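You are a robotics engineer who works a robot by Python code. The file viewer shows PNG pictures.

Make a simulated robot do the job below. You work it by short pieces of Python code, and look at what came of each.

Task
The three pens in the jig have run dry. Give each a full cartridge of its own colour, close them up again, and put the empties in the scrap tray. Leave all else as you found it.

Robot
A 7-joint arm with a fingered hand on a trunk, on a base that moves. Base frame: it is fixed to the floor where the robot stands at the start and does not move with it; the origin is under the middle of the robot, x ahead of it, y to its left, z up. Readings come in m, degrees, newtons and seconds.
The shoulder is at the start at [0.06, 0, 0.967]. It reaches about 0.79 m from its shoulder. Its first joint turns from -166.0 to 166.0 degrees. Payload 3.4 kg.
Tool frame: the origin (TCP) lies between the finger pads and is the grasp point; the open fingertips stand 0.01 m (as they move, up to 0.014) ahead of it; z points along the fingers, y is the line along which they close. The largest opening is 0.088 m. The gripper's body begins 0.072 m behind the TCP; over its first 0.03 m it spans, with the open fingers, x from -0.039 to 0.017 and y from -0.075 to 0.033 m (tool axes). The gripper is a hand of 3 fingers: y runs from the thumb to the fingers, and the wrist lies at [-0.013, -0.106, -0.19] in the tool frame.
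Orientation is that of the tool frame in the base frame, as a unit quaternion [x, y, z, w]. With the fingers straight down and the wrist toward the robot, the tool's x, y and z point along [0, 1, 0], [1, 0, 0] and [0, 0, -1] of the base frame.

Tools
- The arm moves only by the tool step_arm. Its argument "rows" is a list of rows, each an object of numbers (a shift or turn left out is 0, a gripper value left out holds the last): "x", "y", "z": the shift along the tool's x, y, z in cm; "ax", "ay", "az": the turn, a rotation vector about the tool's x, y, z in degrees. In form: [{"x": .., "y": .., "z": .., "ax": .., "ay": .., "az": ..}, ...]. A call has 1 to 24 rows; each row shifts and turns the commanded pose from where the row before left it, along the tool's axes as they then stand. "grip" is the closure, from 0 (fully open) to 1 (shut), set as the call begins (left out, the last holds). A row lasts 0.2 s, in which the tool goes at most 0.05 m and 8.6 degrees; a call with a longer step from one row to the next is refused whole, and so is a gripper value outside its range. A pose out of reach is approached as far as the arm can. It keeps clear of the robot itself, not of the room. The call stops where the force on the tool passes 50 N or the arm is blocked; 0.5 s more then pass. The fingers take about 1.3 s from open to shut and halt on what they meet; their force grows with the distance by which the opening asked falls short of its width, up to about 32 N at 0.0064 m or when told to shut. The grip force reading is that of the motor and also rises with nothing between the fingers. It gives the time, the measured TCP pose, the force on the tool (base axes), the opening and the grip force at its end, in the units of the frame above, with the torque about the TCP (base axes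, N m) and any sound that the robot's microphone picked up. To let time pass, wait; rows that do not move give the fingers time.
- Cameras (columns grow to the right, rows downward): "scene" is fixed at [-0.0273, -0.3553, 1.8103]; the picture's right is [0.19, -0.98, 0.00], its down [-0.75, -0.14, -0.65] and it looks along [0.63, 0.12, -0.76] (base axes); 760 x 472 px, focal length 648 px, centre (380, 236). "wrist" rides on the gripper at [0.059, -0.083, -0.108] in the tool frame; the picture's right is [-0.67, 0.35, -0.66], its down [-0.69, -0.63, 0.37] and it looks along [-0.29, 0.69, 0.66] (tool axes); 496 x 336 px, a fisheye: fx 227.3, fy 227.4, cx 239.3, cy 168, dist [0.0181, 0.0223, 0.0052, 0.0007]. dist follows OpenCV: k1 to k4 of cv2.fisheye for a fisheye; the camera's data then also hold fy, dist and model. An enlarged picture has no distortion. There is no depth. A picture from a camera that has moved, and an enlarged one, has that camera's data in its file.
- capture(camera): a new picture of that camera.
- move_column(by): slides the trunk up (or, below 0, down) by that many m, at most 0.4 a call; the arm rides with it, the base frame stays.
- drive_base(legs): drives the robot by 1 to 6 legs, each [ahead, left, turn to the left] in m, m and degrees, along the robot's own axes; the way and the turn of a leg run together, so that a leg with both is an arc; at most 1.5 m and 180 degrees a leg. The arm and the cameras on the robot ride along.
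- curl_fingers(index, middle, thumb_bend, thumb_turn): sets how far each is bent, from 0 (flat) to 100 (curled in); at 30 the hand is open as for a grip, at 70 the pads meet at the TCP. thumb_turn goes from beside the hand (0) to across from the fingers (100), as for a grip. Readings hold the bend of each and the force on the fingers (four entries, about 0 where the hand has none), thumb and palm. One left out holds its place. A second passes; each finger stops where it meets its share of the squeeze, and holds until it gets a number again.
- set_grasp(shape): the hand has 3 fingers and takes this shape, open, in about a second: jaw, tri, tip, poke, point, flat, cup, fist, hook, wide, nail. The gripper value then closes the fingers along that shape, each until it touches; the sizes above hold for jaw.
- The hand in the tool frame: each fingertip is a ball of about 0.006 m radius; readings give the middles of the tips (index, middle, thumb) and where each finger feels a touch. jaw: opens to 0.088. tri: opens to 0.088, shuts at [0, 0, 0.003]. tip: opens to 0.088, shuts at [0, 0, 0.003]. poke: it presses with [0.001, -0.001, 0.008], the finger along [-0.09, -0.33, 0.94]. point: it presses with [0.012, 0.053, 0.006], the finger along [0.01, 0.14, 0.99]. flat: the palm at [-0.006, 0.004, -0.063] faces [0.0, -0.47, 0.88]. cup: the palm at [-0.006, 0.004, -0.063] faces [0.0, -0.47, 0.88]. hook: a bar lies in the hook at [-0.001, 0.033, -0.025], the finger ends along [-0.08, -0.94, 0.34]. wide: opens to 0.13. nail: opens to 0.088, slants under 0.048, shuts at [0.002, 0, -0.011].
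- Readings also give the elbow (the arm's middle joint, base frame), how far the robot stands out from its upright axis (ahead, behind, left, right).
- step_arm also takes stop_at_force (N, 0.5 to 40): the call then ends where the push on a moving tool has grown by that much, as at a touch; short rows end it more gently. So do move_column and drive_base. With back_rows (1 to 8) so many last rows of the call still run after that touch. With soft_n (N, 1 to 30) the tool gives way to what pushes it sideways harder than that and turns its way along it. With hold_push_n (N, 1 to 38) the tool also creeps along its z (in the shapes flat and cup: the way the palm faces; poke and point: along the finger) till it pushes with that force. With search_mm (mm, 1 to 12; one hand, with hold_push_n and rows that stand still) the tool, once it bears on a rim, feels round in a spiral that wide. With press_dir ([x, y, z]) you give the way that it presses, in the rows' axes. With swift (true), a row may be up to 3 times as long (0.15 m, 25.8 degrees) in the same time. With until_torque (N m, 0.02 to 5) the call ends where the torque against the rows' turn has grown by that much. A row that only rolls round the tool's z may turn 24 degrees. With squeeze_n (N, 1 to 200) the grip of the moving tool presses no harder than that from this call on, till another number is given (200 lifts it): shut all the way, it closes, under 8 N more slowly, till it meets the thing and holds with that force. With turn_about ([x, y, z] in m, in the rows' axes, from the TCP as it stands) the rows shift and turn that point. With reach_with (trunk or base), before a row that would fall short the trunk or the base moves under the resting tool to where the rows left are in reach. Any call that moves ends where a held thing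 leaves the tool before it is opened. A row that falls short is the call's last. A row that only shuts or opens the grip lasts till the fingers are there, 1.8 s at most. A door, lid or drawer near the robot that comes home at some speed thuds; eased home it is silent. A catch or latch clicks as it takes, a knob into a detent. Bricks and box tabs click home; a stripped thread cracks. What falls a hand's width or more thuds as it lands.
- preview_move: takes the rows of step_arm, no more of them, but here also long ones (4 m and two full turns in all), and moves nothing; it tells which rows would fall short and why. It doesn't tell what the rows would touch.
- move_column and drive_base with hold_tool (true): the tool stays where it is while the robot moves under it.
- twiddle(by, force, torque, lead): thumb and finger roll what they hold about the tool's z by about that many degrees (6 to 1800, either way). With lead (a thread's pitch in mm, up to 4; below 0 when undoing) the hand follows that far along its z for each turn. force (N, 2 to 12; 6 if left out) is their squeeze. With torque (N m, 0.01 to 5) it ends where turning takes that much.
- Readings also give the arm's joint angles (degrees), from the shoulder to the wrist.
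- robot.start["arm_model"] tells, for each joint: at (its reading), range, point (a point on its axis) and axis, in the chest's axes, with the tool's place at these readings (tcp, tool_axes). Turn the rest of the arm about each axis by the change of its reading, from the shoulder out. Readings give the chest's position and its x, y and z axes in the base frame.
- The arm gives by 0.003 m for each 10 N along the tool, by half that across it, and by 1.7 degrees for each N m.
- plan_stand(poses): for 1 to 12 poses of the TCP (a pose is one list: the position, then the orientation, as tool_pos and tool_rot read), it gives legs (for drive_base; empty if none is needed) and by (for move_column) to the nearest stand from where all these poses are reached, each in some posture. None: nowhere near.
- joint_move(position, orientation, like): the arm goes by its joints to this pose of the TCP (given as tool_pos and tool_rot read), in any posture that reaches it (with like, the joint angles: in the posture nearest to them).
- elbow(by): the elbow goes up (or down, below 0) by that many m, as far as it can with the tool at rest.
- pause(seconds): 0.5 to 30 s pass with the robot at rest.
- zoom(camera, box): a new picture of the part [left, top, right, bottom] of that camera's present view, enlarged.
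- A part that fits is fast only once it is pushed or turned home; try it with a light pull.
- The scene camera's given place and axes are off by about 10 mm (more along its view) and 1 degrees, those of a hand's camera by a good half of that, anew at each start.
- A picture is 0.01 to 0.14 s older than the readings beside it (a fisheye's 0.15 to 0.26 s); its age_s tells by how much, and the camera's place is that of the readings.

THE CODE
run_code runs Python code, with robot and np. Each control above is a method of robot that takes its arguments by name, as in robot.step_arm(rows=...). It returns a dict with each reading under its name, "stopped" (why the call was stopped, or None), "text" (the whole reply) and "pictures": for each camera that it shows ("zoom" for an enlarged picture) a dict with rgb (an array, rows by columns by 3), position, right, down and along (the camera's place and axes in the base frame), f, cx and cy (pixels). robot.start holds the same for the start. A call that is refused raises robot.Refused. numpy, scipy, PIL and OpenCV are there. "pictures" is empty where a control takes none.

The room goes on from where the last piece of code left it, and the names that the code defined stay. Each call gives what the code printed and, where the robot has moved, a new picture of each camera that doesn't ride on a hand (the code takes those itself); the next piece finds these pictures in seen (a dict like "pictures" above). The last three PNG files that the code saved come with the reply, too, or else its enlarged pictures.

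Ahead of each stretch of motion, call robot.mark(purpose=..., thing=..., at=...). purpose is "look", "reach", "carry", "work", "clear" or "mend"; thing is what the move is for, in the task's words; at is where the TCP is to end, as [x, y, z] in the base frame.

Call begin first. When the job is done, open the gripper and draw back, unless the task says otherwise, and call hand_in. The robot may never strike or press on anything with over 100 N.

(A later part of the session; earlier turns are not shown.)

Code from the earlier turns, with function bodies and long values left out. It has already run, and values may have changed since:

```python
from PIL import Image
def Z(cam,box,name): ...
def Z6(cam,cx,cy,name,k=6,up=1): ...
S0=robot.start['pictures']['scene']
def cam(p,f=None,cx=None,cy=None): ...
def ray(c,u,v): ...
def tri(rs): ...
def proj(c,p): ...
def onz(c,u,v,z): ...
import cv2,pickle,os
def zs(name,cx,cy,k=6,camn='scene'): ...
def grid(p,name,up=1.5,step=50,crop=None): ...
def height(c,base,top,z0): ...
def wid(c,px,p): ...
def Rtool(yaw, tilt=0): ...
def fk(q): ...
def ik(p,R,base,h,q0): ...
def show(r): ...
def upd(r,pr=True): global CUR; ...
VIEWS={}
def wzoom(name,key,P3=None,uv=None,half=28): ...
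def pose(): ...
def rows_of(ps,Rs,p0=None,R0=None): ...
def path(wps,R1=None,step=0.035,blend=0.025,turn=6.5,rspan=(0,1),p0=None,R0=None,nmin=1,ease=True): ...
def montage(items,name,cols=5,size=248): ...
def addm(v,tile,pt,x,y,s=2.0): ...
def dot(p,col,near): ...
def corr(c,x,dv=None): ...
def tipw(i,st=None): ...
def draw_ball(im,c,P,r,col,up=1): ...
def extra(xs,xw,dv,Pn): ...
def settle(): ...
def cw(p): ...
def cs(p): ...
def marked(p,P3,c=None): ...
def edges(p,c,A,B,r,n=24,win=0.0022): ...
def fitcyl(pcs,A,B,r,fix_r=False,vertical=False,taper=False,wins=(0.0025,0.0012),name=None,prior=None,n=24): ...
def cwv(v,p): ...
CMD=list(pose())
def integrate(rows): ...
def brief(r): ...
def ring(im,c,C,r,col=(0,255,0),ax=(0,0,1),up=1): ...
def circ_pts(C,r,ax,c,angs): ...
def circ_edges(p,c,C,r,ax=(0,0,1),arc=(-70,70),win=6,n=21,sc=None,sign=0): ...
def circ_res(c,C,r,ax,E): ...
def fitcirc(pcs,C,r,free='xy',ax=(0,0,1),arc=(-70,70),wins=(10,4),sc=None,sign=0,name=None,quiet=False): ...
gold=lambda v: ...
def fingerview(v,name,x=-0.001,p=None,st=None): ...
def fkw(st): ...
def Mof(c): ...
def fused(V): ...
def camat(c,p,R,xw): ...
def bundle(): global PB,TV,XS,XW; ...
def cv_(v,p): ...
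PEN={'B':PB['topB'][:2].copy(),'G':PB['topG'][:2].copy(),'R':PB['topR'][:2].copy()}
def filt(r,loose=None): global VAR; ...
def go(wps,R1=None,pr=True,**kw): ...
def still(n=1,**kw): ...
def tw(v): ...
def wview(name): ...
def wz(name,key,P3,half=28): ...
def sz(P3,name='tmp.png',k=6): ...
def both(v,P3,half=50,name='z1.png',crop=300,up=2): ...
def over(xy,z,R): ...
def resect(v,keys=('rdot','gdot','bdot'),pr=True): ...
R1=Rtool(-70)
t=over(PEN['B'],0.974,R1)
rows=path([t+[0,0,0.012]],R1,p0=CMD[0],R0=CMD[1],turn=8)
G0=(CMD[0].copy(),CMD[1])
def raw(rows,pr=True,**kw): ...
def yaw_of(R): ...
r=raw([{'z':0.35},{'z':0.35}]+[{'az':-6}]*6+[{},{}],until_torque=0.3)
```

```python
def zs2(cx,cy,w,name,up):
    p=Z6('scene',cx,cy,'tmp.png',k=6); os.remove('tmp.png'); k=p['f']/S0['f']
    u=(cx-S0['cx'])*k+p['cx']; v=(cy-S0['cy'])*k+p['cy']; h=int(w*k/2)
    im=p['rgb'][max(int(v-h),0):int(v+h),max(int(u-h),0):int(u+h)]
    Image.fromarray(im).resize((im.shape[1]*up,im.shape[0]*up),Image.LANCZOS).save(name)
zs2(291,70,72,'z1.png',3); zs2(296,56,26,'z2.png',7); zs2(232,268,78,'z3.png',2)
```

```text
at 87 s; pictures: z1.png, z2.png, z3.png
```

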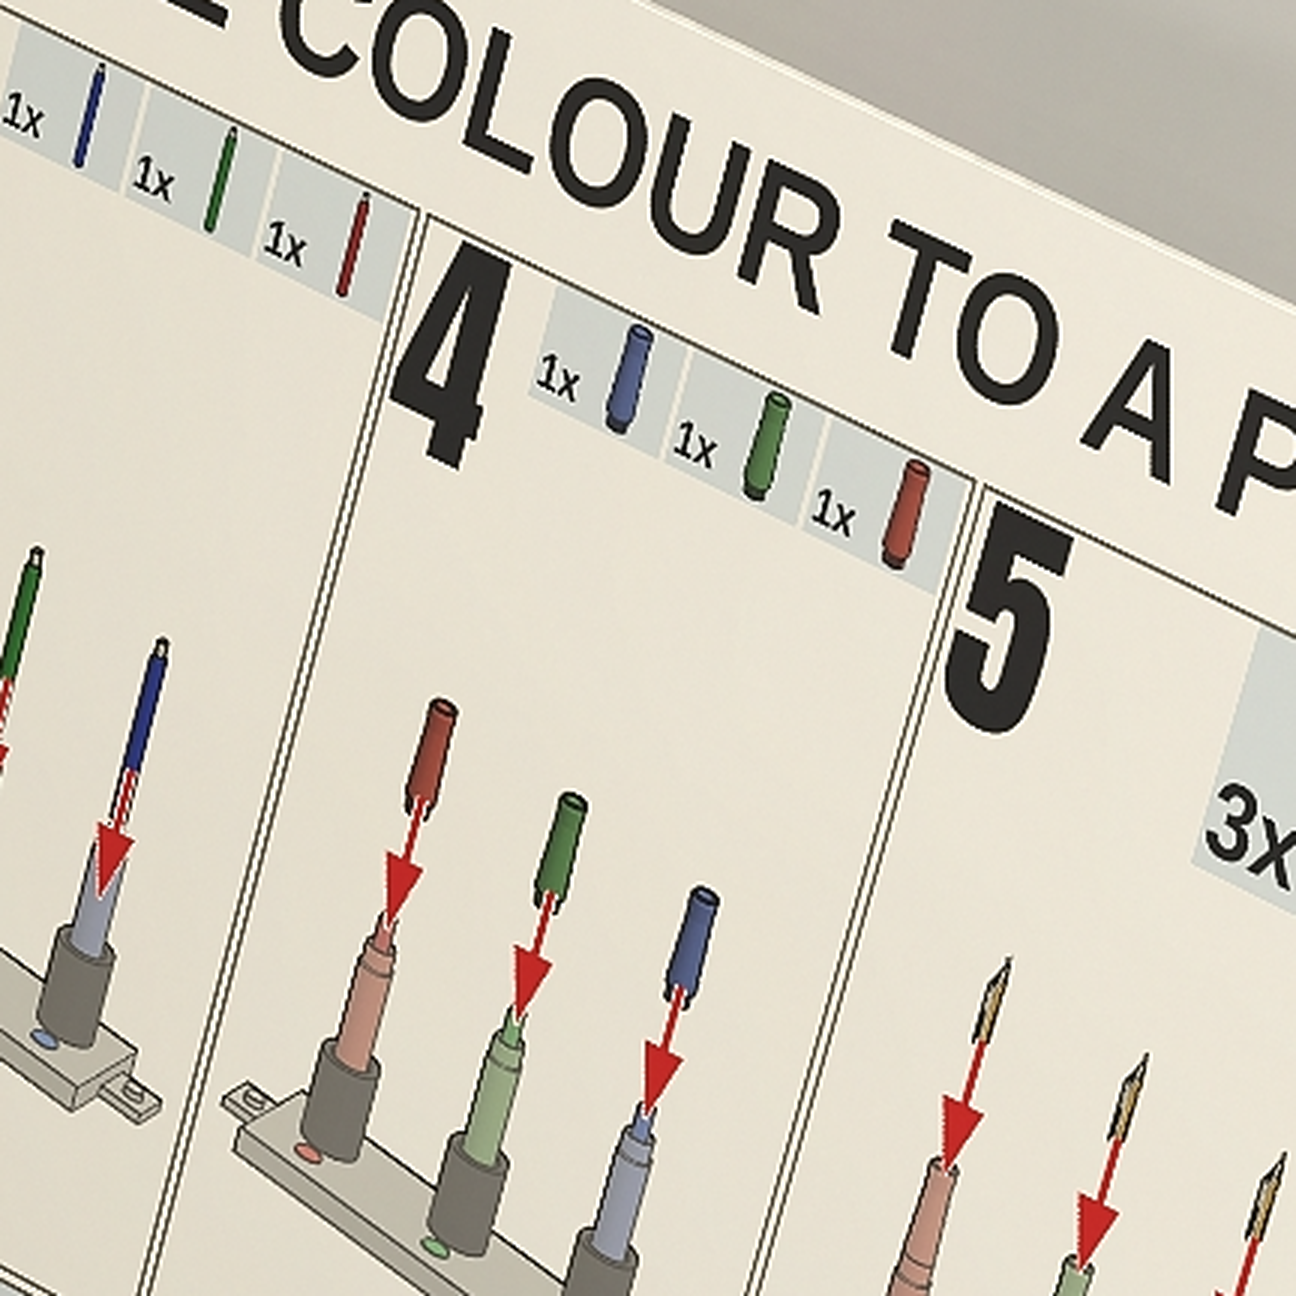

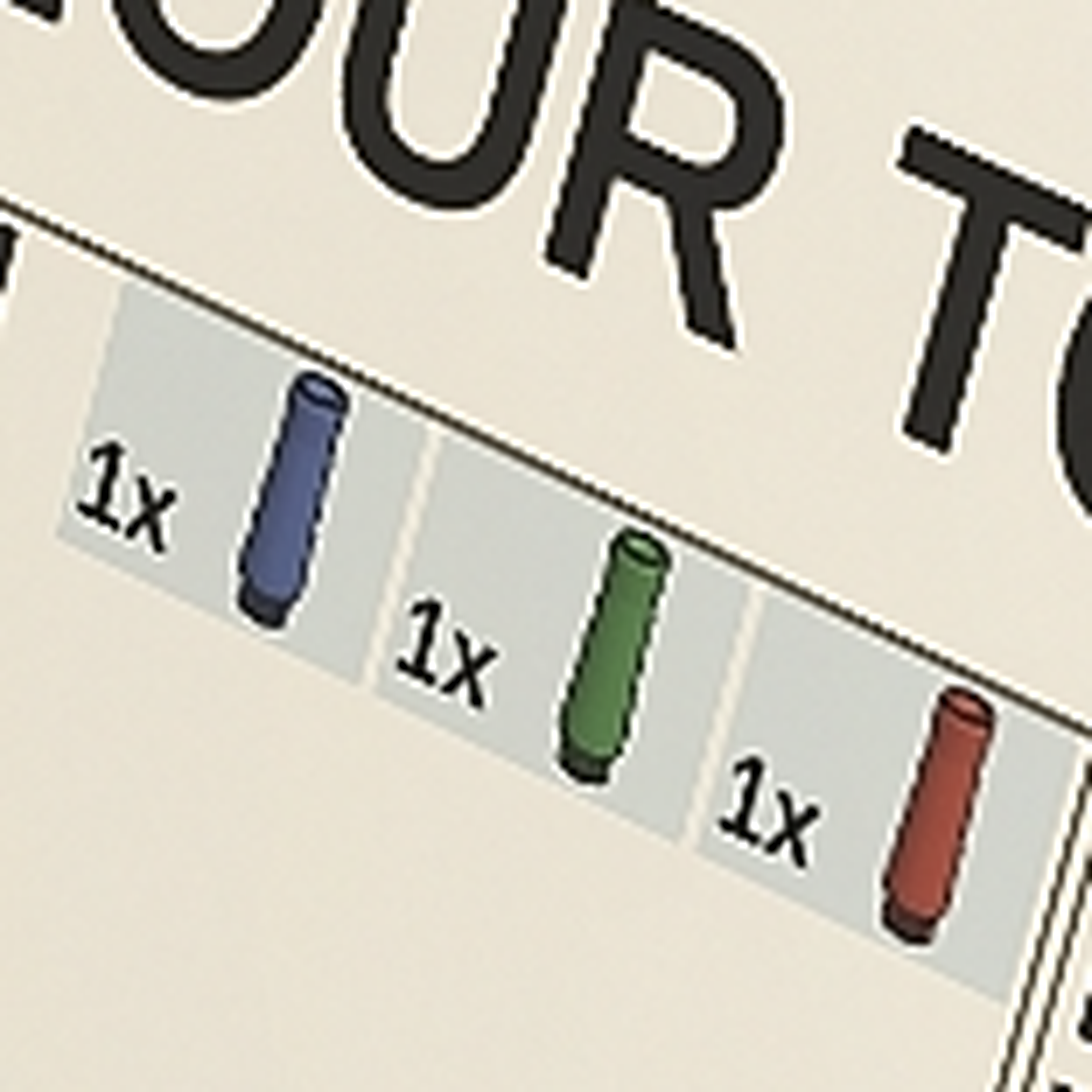

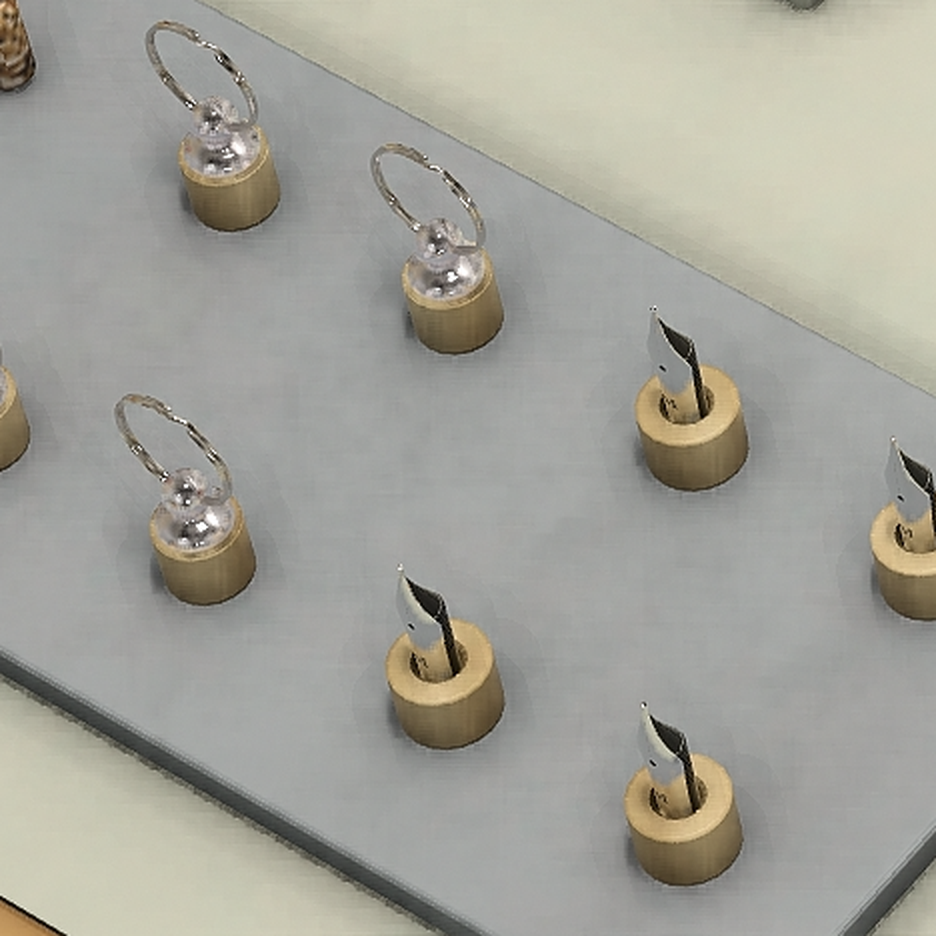

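```python
robot.mark(purpose='work',thing="the blue pen's grip section",at=list(G0[0]+[0,0,0.018]))
r=raw([{'az':12}]*3+[{},{}]); print(r.get('touch'))
F=np.array(r['mean force'])
if np.linalg.norm(F)<5:
    r=raw([{'z':-0.3}]*6,stop_at_force=22)
q,s=both('v15',tw([0,0,0.025]))
```

```text
{'clock': 88.2, 'tool_pos': [0.5956, -0.458, 0.9741], 'wrist_force': [-1.4, -18.6, 0.2], 'mean force': [-1.29, -17.8, -0.08], 'finger_gap': 0.0, 'finger forces': [21.0, 0.0, 0.0, 0.1, 0.1, 0.1], 'fingertips': [[0.0022, -0.0002, 0.0019], [-0.0074, -0.0008, -0.0488], [-0.0049, 0.0088, -0.0054]], 'joint angles': [3.1, 37.2, -45.2, 67.1, 5.8, 52.6, 33.3]}
  moment [-0.02, -0.02, -0.01] yaw -70.0 cmd yaw -69.9 reading-cmd [-3.  -6.9 -0.9]
[[0.0032, -0.0008, 0.0008], None, None]
at 88 s; pictures: scene, z1.png
```

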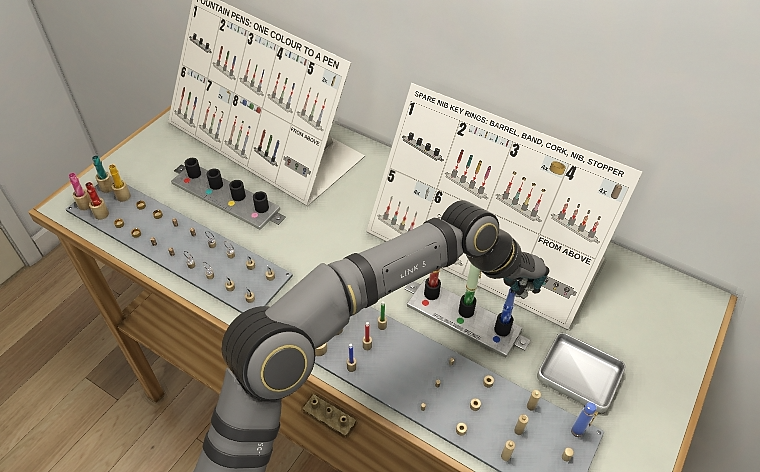

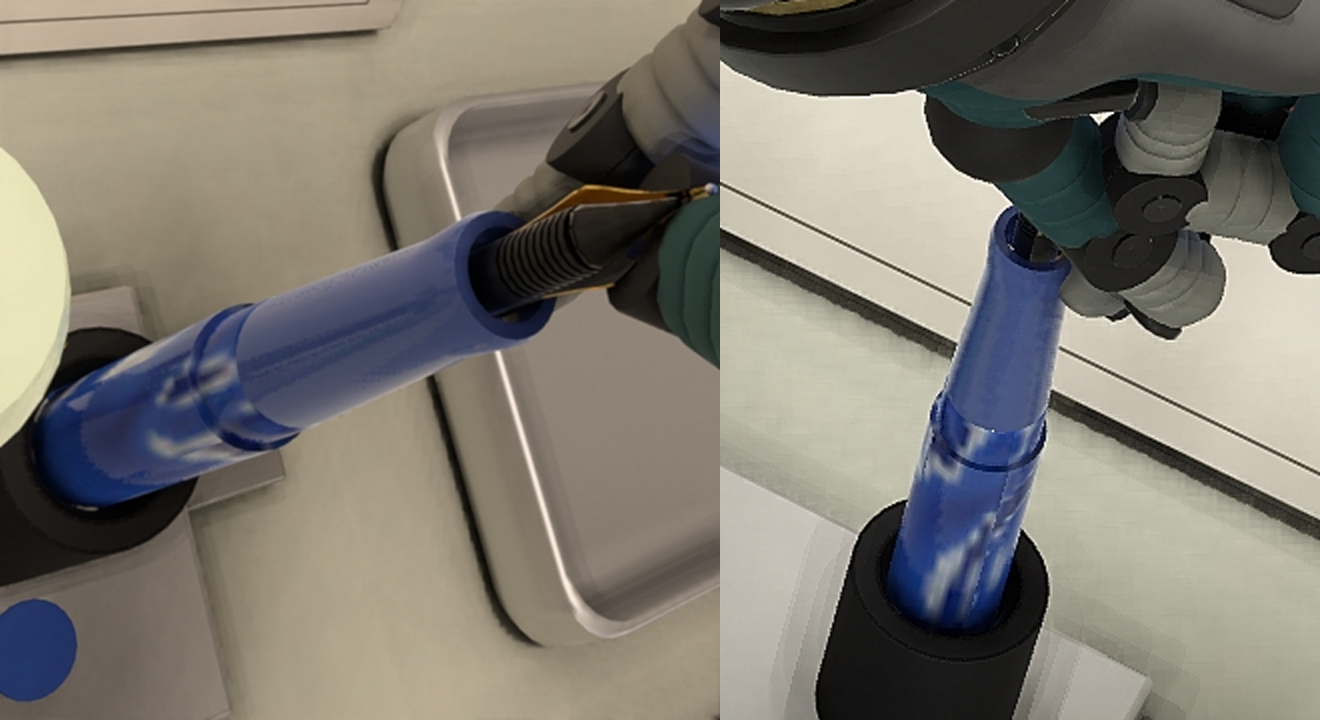

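```python
robot.mark(purpose='mend',thing="the blue pen's grip section",at=list(tw([-0.016,0.010,0])))
r=raw([{'x':-0.6,'y':0.6},{'x':-0.5,'y':0.4},{'x':-0.5},{}])
if np.linalg.norm(r['wrist_force'])<4:
    r=still(1,grip=0.7)
q,s=both('v16',np.r_[PEN['B'],0.955]); resect('v16')
A,B,rr=fitcyl([(q,cv_('v16',q)),(s,cs(s))],np.r_[PEN['B'],0.942],np.r_[PEN['B'],0.966],(0.0067,0.0056),taper=True,name='z2.png')
```

```text
{'stopped': 'stopped in row 3: the held thing left the tool; the commanded pose is now the measured one', 'clock': 89.2, 'tool_pos': [0.5933, -0.4629, 0.9723], 'wrist_force': [-4.7, -3.4, 0.5], 'finger_gap': 0.0, 'finger forces': [4.4, 0.0, 0.1, 0.1, 0.0, 0.0], 'fingertips': [[0.0064, -0.0182, -0.0077], [-0.0068, -0.0006, -0.0489], [-0.0028, 0.0114, -0.007]], 'joint angles': [4.6, 37.5, -44.6, 66.5, 6.5, 52.5, 32.1]}
  moment [0.04, -0.09, 0.02] yaw -70.0 cmd yaw -69.9 reading-cmd [ 6.3  3.1 -2.7]
resect ['gdot', 'bdot'] [ 0.5931 -0.4626  0.9739] [ 3.1  1.6 -0.5] [ 0.04 -0.08 -0.03] res [-1.1 -0.4 -0.7 -0.8]
fit [ 0.5999 -0.4499  0.942 ] [ 0.6001 -0.4497  0.966 ] dia mm [13.6717 11.3615] n 92 inl 69 tilt [0.4626 0.5629]
at 89 s; pictures: scene, z1.png, z2.png
```

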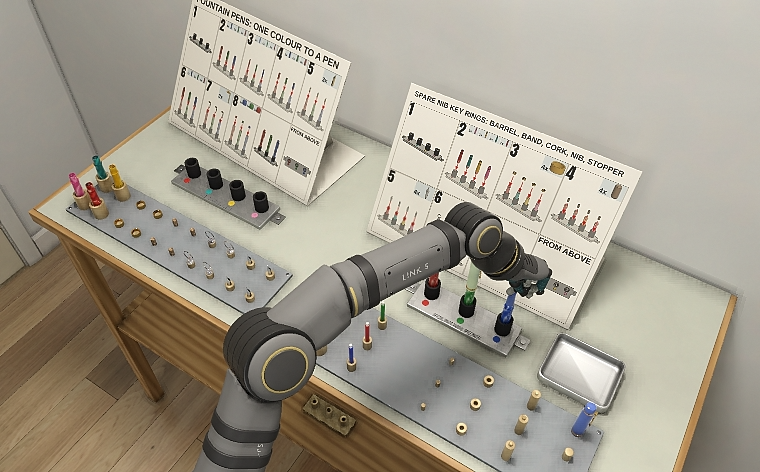

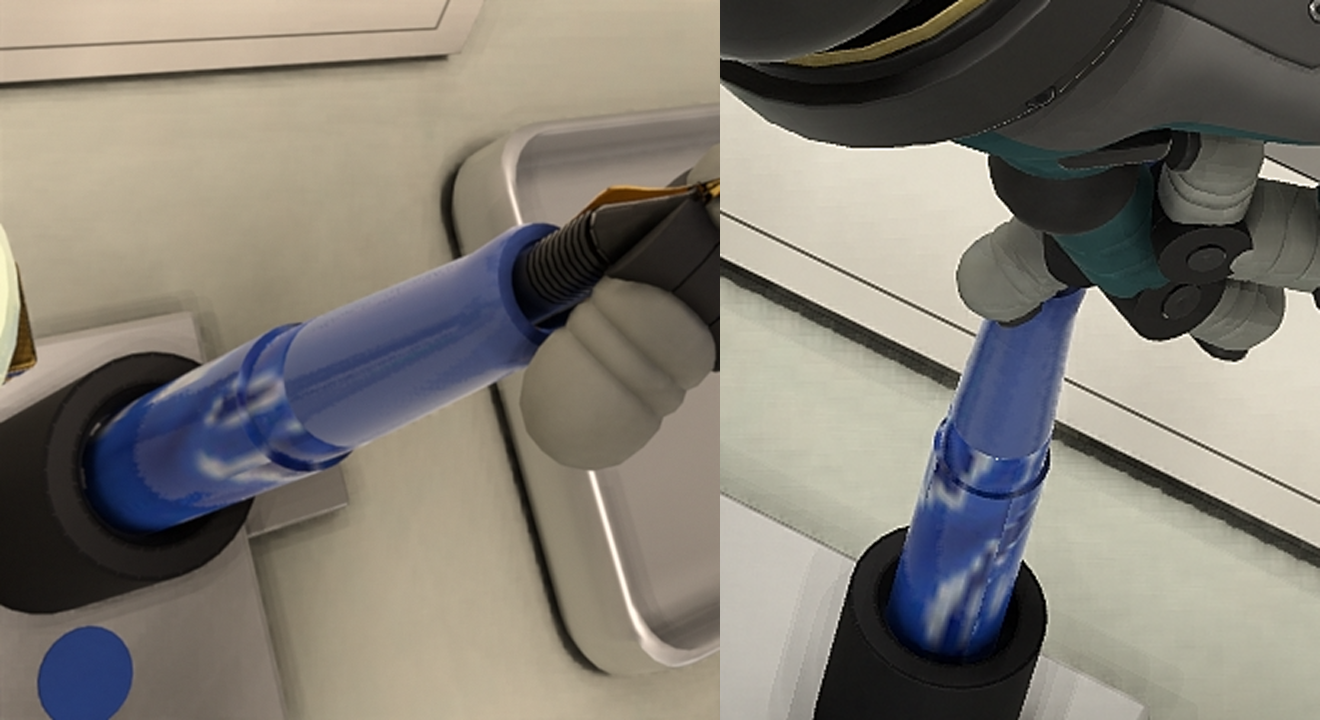

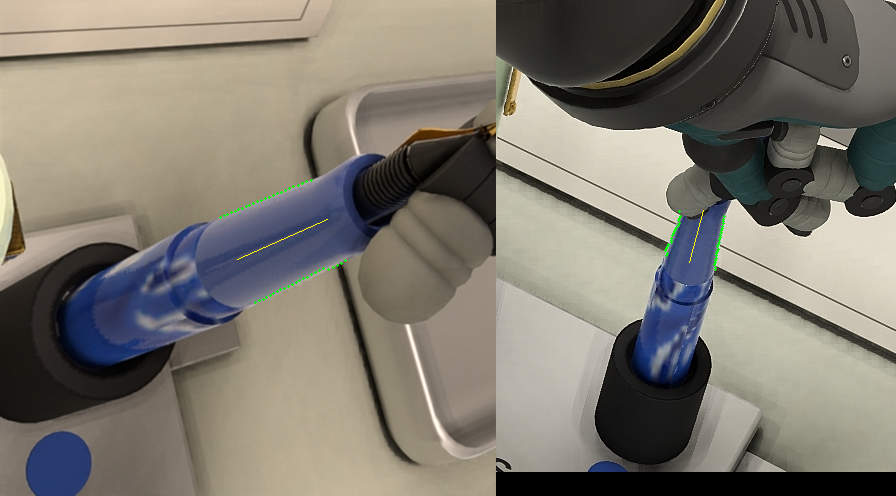

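```python
CMD[0],CMD[1]=fused(VIEWS['v16']); VAR=np.full(3,0.6**2)
robot.mark(purpose='mend',thing="the blue pen's grip section",at=list(tw([-0.007,0,0])))
r=raw([{'x':-0.4},{'x':-0.3}])
if np.linalg.norm(r['wrist_force'])<3:
    r=still(1,grip=0.6)
settle(); wview('v17'); TV['v17']=fused(VIEWS['v17']); resect('v17')
q,s=both('v17b',np.r_[PEN['B'],0.97])
print('axis in tool',TV['v17'][1].inv().apply(PB['secB']-TV['v17'][0]))
```

```text
{'clock': 90.6, 'tool_pos': [0.5891, -0.4627, 0.973], 'wrist_force': [-0.3, -1.3, 0.4], 'finger_gap': 0.0, 'finger forces': [0.0, 0.0, 0.0, 0.0, 0.0, 0.0], 'fingertips': [[0.0064, -0.0182, -0.0077], [-0.0086, 0.0007, -0.0477], [-0.0015, 0.0132, -0.0069]], 'joint angles': [4.1, 36.2, -44.9, 68.5, 6.1, 51.6, 31.8]}
  moment [-0.02, 0.0, 0.02] yaw -70.0 cmd yaw -69.9 reading-cmd [ 2.5  2.  -0.8]
{'clock': 92.0, 'tool_pos': [0.5889, -0.4627, 0.973], 'wrist_force': [-0.2, -0.9, 0.6], 'mean force': [-0.05, 0.14, 0.16], 'finger_gap': 0.033, 'finger forces': [0.1, 0.1, 0.0, 0.0, 0.1, 0.0], 'fingertips': [[0.0005, 0.0232, 0.0038], [-0.0081, -0.0025, -0.0398], [0.0001, -0.024, 0.0027]], 'joint angles': [4.0, 36.3, -44.9, 68.5, 6.1, 51.6, 31.8]}
resect ['gdot', 'bdot'] [ 0.5883 -0.4626  0.9734] [-0.1  0.4 -0.1] [0.01 0.   0.  ] res [ 0.1  0.1 -0.2  0.1]
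axis in tool [ 0.0147 -0.0077 -0.0031]
at 92 s; pictures: scene, z1.png
```

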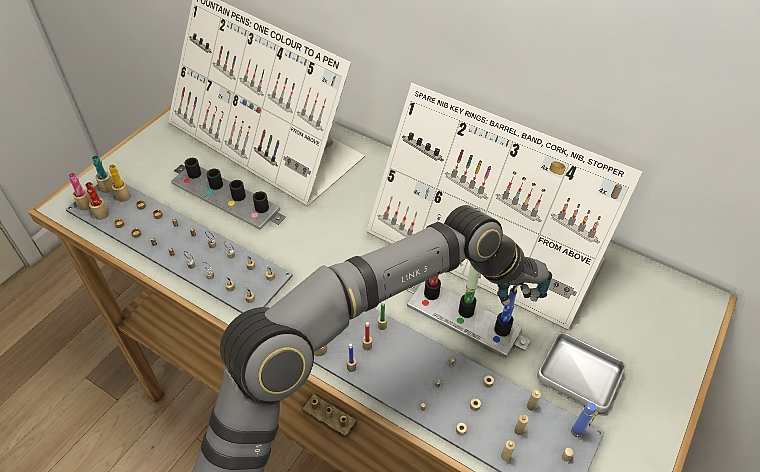

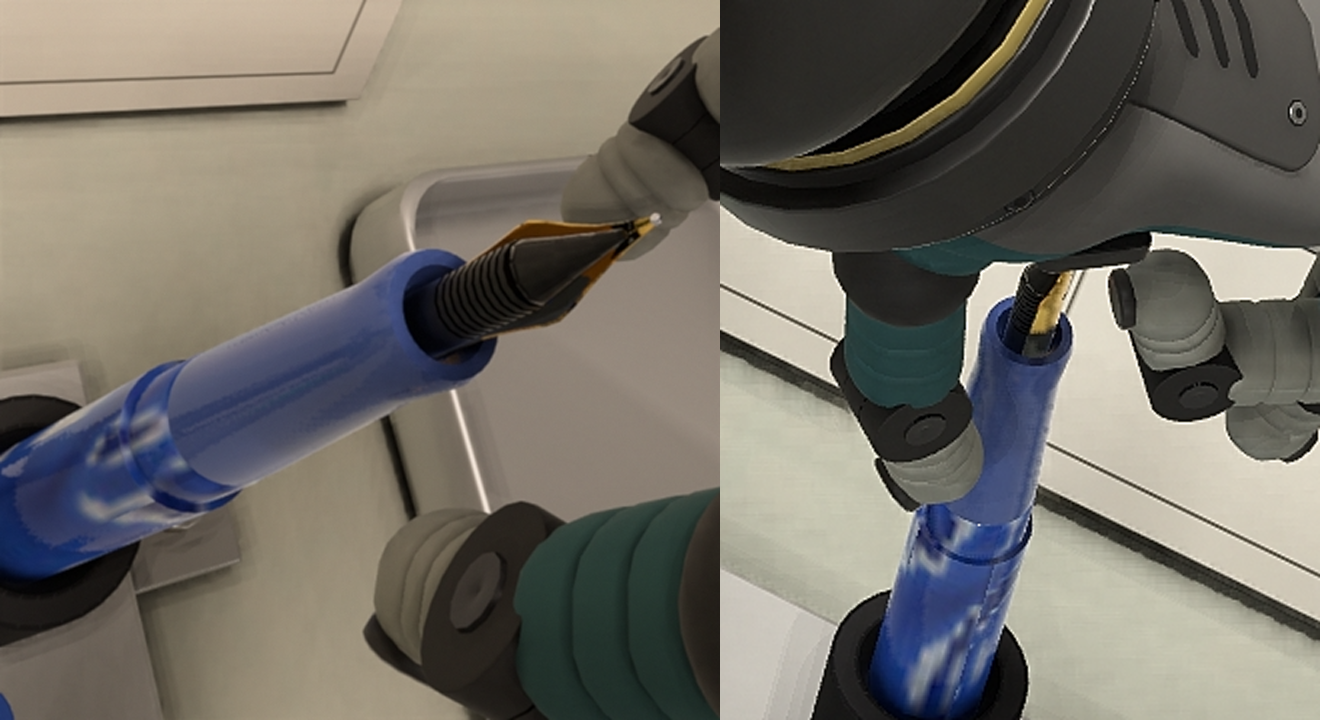

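```python
CMD[0],CMD[1]=TV['v17'][0].copy(),TV['v17'][1]; VAR=np.full(3,0.35**2)
R1=Rtool(-60); t=np.r_[PEN['B'],0.970]
robot.mark(purpose='mend',thing="the blue pen's grip section",at=list(t))
r=upd(robot.set_grasp(shape='tri'),False); brief(r)
r=go([t-R1.apply([-0.001,0,0])],R1,grip=0.72,step=0.006,turn=4)
q,s=both('v18',tw([0,0,0.005])); resect('v18')
```

```text
{'clock': 92.9, 'tool_pos': [0.5889, -0.4628, 0.973], 'wrist_force': [-0.6, 0.2, 0.8], 'finger_gap': 0.0808, 'finger forces': [0.0, 0.1, 0.1, 0.0, 0.0, 0.0], 'fingertips': [[0.0069, 0.0484, 0.003], [-0.0075, 0.0466, 0.0035], [0.0002, -0.0496, 0.0016]], 'joint angles': [4.1, 36.3, -44.9, 68.5, 6.1, 51.6, 31.8]}
{'clock': 94.5, 'tool_pos': [0.6001, -0.4504, 0.97], 'wrist_force': [-0.1, 0.0, -0.2], 'finger_gap': 0.0234, 'finger forces': [0.0, 0.1, 0.0, 0.0, 0.1, 0.0], 'fingertips': [[0.007, 0.0161, 0.0025], [-0.0076, 0.0156, 0.0017], [-0.0001, -0.0136, 0.0028]], 'joint angles': [5.5, 33.8, -40.5, 71.0, 7.6, 47.6, 22.5]}
  rows 4 est [ 0.6003 -0.4499  0.97  ] reading-cmd [-0.3 -0.7 -0. ] [-0.17  0.19 -0.34]
resect ['gdot', 'bdot'] [ 0.5998 -0.4505  0.9699] [-0.5 -0.2 -0. ] [-0.    0.01  0.  ] res [ 0.3 -0.  -0.1  0.2]
at 94 s; pictures: scene, z1.png
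```

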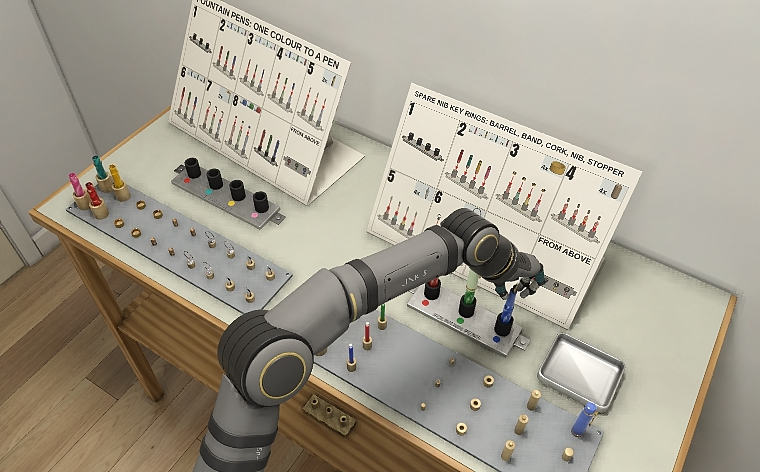

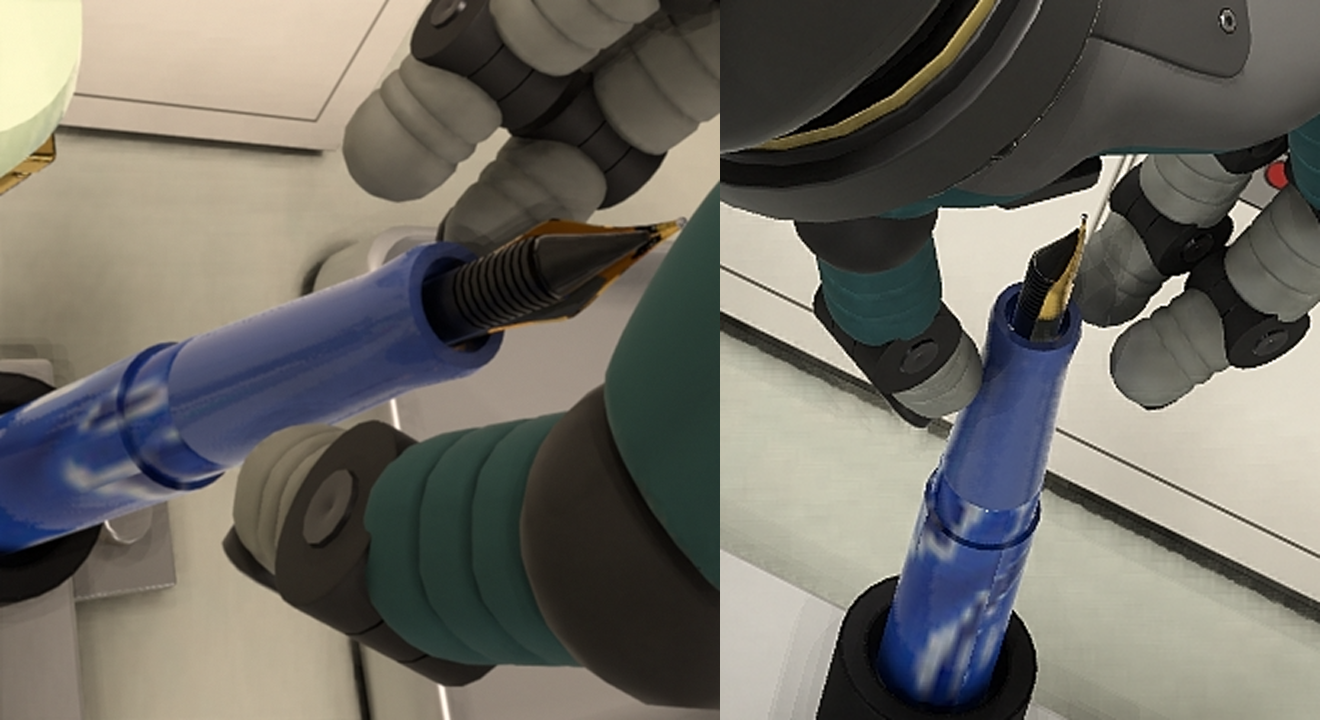

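```python
CMD[0]=(CMD[0]+TV['v18'][0])/2
G0=(CMD[0].copy(),CMD[1])
robot.mark(purpose='work',thing="the blue pen's grip section",at=list(G0[0]+[0,0,0.018]))
r=still(1,grip=1,squeeze_n=22); print(r.get('touch'),r['moment'])
if np.linalg.norm(r['wrist_force'])<5:
    r=raw([{'z':-0.3}]*6,stop_at_force=22)
q,s=both('v19',np.r_[PEN['B'],0.955])
```

```text
{'clock': 96.5, 'tool_pos': [0.6021, -0.4478, 0.9699], 'wrist_force': [9.5, 1.8, -0.1], 'mean force': [0.69, 0.19, 0.12], 'finger_gap': 0.0028, 'finger forces': [17.2, 18.1, 0.1, 0.0, 10.9, 0.0], 'fingertips': [[0.0051, -0.0004, 0.0027], [-0.0067, 0.0093, 0.0051], [0.0009, -0.0068, 0.0007]], 'joint angles': [5.1, 33.8, -40.6, 71.0, 7.4, 47.4, 22.8]}
[[0.0013, 0.0008, 0.0067], [-0.0058, 0.007, 0.005], [-0.0013, -0.0047, 0.0007]] [-0.08, -0.07, 0.01]
at 97 s; pictures: scene, z1.png
```

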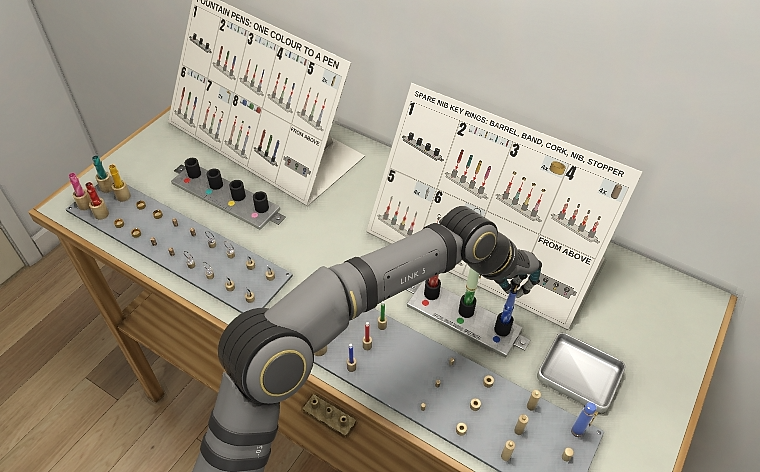

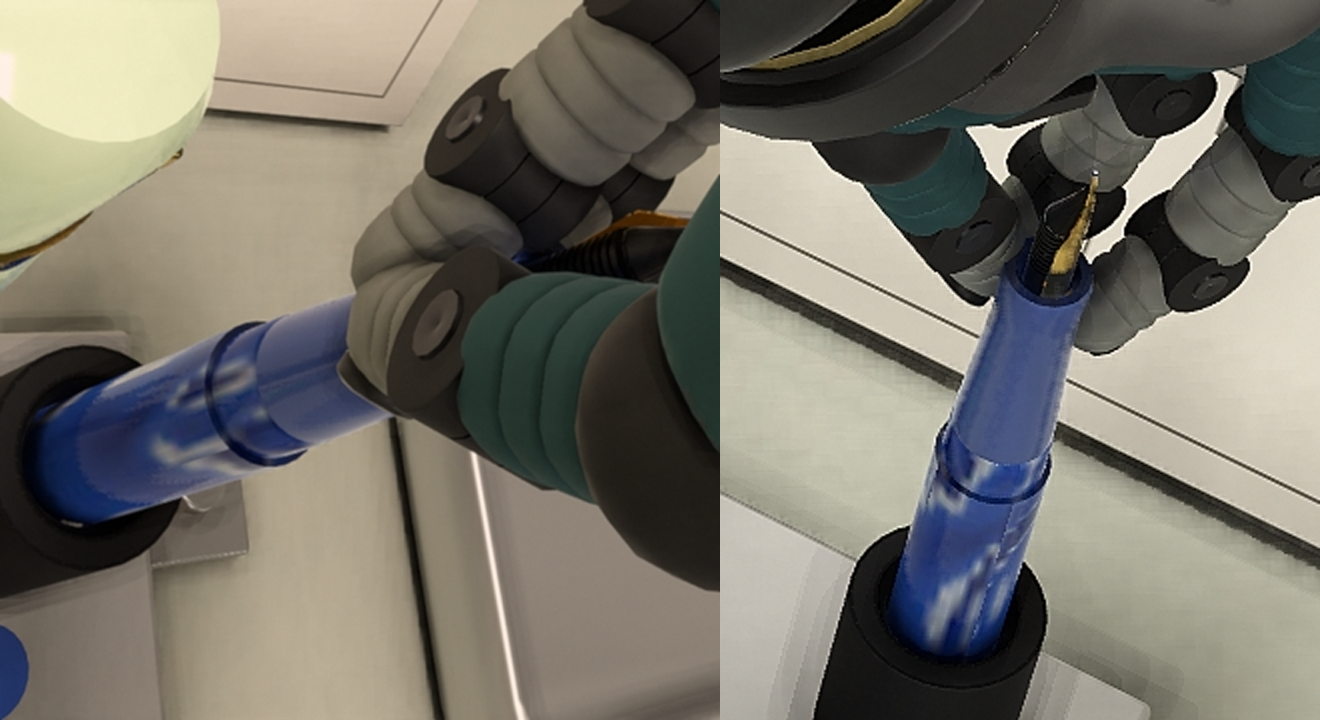

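```python
CMD[0],CMD[1]=G0[0].copy(),G0[1]
R1=Rtool(-60); PINCH=np.array([0.0006,-0.0006,0]); ZSEC=0.9745
t=over(PEN['B'],ZSEC,R1)
robot.mark(purpose='mend',thing="the blue pen's grip section",at=list(t))
r=go([t+R1.apply([-0.009,0,0])],R1,grip=0.5,head=1,step=0.006)
r=upd(robot.set_grasp(shape='tip'),False); brief(r)
r=go([t],R1,grip=0.75,step=0.004,ease=False,stop_at_force=2.5)
q,s=both('v20',tw([0,0,0.005])); resect('v20'); print('axis in tool',TV['v20'][1].inv().apply(PB['secB']-TV['v20'][0]))
```

```text
{'clock': 99.3, 'tool_pos': [0.5921, -0.4557, 0.9756], 'wrist_force': [-0.1, 0.9, 0.0], 'finger_gap': 0.044, 'finger forces': [0.0, 0.0, 0.0, 0.1, 0.0, 0.0], 'fingertips': [[0.007, 0.028, 0.0034], [-0.0074, 0.0277, 0.0029], [0.0004, -0.0288, 0.0027]], 'joint angles': [6.1, 32.5, -40.5, 71.9, 7.6, 47.3, 21.3]}
  rows 4 est [ 0.5916 -0.4556  0.9748] reading-cmd [ 0.6 -0.2  1.1] [-0.5  0.1 -0.2]
{'clock': 100.2, 'tool_pos': [0.592, -0.4557, 0.9756], 'wrist_force': [0.0, 0.3, -0.6], 'finger_gap': 0.0861, 'finger forces': [0.0, 0.0, 0.1, 0.0, 0.0, 0.1], 'fingertips': [[0.0007, 0.0479, 0.0025], [-0.0064, -0.0034, -0.0363], [0.0, -0.0496, 0.0011]], 'joint angles': [6.1, 32.5, -40.5, 71.9, 7.6, 47.3, 21.3]}
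{'clock': 101.4, 'tool_pos': [0.5992, -0.451, 0.9759], 'wrist_force': [-0.8, -0.2, 0.2], 'finger_gap': 0.0301, 'finger forces': [0.0, 0.0, 0.0, 0.0, 0.0, 0.0], 'fingertips': [[0.0004, 0.0196, 0.0032], [-0.0068, -0.0027, -0.0397], [0.0006, -0.0232, 0.0023]], 'joint angles': [5.9, 33.6, -40.4, 70.2, 7.6, 48.2, 22.2]}
  rows 3 est [ 0.5993 -0.451   0.9748] reading-cmd [-0.1  0.   1.4] [-0.5  0.1 -0.2]
resect ['gdot', 'bdot'] [ 0.5997 -0.4512  0.9753] [ 0.2  0.1 -0. ] [ 0. -0. -0.] res [-0.1 -0.1 -0.   0.1]
axis in tool [ 0.0003 -0.0009 -0.0012]
at 102 s; pictures: scene, z1.png
```

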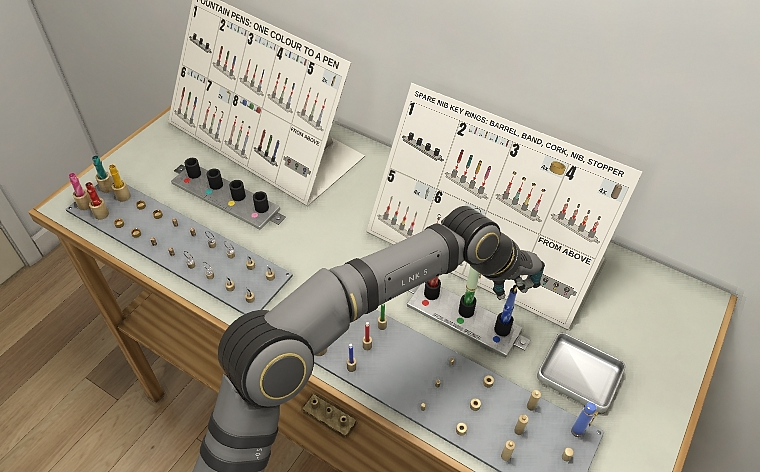

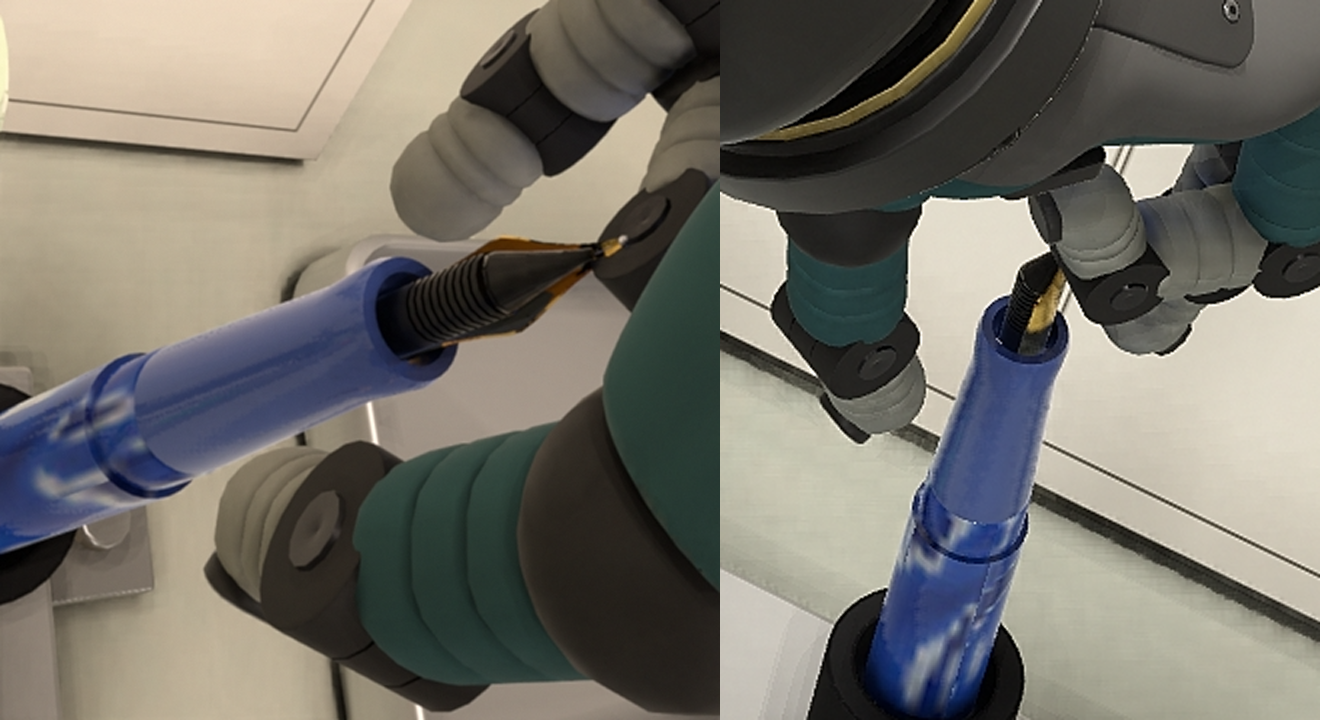

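```python
CMD[0]=(CMD[0]+TV['v20'][0])/2
robot.mark(purpose='work',thing="the blue pen's grip section",at=list(CMD[0]+[0,0,0.017]))
r=raw([{'z':0.13},{},{},{},{}],grip=1,squeeze_n=20); print(r.get('touch'))
G0=(CMD[0].copy(),CMD[1])
if np.linalg.norm(r['wrist_force'])<4.5 and min(r['finger forces'][0],r['finger forces'][4])>15:
    r=raw([{'z':-0.3}]*6,stop_at_force=22); print(r.get('touch'))
q,s=both('v21',np.r_[PEN['B'],0.955])
```

```text
{'clock': 103.2, 'tool_pos': [0.5996, -0.451, 0.9726], 'wrist_force': [0.6, -0.2, 0.3], 'mean force': [-0.07, 0.0, 0.12], 'finger_gap': 0.0052, 'finger forces': [19.3, 0.0, 0.0, 0.0, 19.1, 0.0], 'fingertips': [[0.0005, 0.0079, 0.0026], [-0.0075, -0.003, -0.0452], [0.0007, -0.0107, 0.0024]], 'joint angles': [5.8, 33.6, -40.4, 70.5, 7.5, 47.8, 22.3]}
  moment [-0.01, 0.0, 0.01] yaw -60.2 cmd yaw -60.0 reading-cmd [ 0.1  0.1 -1.2]
[[0.0, 0.0048, 0.0028], None, [-0.0001, -0.007, 0.0018]]
{'stopped': 'stopped in row 6: the held thing left the tool; the commanded pose is now the measured one', 'clock': 105.1, 'tool_pos': [0.6019, -0.4498, 0.9929], 'wrist_force': [1.2, 3.3, -0.6], 'finger_gap': 0.0002, 'finger forces': [0.1, 0.0, 0.0, 0.1, 0.0, 0.1], 'fingertips': [[0.003, -0.0018, 0.0003], [-0.007, -0.0025, -0.0434], [-0.0027, -0.0039, 0.0016]], 'heard': 'pop', 'joint angles': [6.4, 33.2, -40.2, 67.7, 7.8, 50.6, 22.0]}
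  moment [0.02, 0.0, -0.03] yaw -60.1 cmd yaw -60.0 reading-cmd [2.4 1.3 1.1]
None
at 105 s; pictures: scene, z1.png
```

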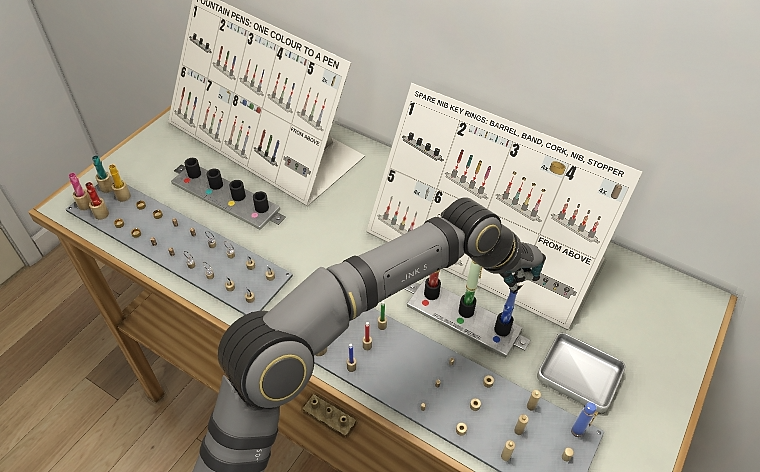

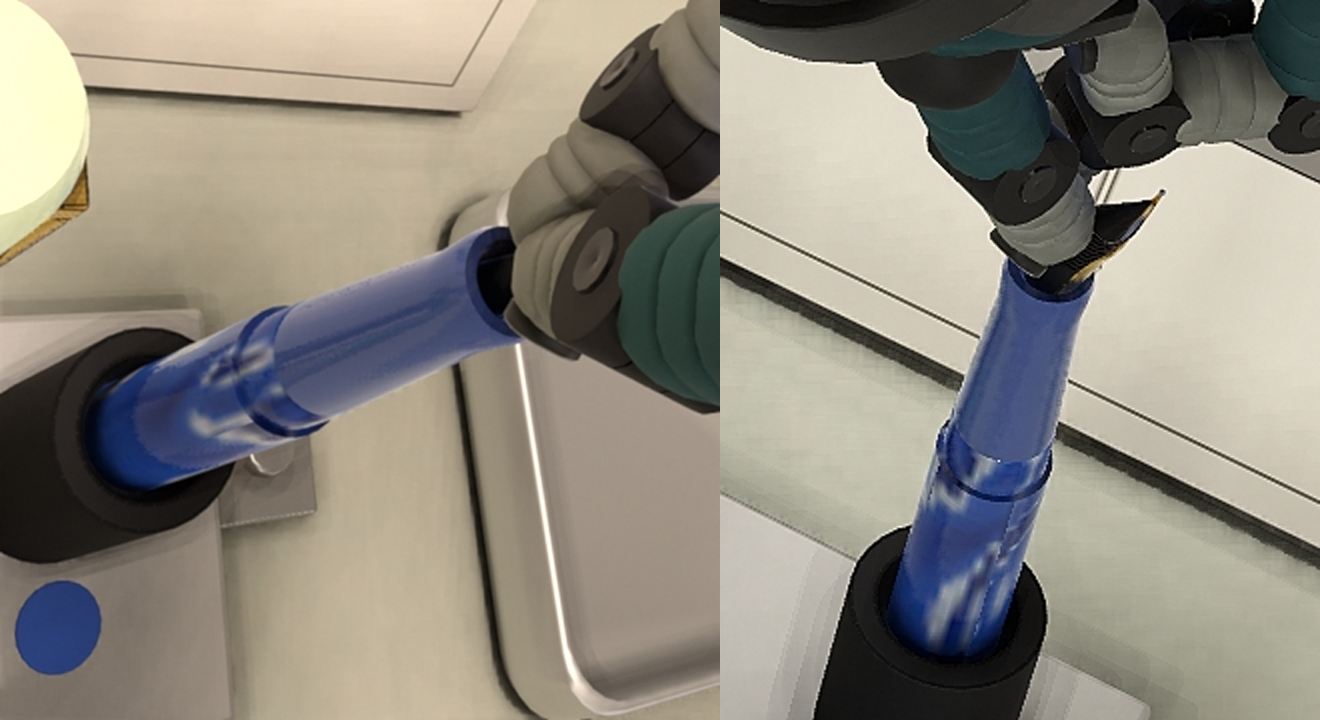

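```python
CMD[0],CMD[1]=fused(VIEWS['v21']); VAR=np.full(3,0.5**2)
r=upd(robot.pause(seconds=0.5),False); brief(r)
wview('v22'); resect('v22')
s=sz(np.r_[PEN['B'],0.98]); u,v=proj(cs(s),np.r_[PEN['B'],0.98]); print(u,v)
im=s['rgb'][int(v)-80:int(v)+70,int(u)-70:int(u)+90]; im=(255*(im/255.)**0.6).astype(np.uint8); Image.fromarray(im).resize((160*6,150*6),Image.LANCZOS).save('z1.png'); os.remove('tmp.png')
q=wz('v22','a',np.r_[PEN['B'],0.985],half=34); im=(255*(q['rgb']/255.)**0.6).astype(np.uint8); Image.fromarray(im).resize((900,900),Image.LANCZOS).save('z2.png')
zs2(326,84,26,'z3.png',6)
print('axis in tool',TV['v22'][1].inv().apply(PB['secB']-TV['v22'][0]))
```

```text
{'clock': 105.7, 'tool_pos': [0.6013, -0.449, 0.9913], 'wrist_force': [1.3, 4.9, -0.5], 'mean force': [0.97, 4.54, -0.47], 'finger_gap': 0.0, 'finger forces': [0.0, 0.0, 0.0, 0.1, 0.0, 0.0], 'fingertips': [[0.0033, -0.0038, 0.0003], [-0.0071, -0.003, -0.0463], [-0.0036, -0.002, -0.0003]], 'joint angles': [6.3, 33.1, -40.2, 67.8, 7.8, 50.6, 22.1]}
resect ['rdot', 'gdot', 'bdot'] [ 0.6018 -0.4483  0.9914] [ 0.1  1.6 -0.7] [ 0.04 -0.01 -0.02] res [ 0.4 -0.1 -0.8  0.1 -0.5  0.3]
379.89002451161673 235.85199781136163
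axis in tool [-0.0031  0.0005  0.0148]
at 106 s; pictures: scene, z1.png, z2.png, z3.png
```

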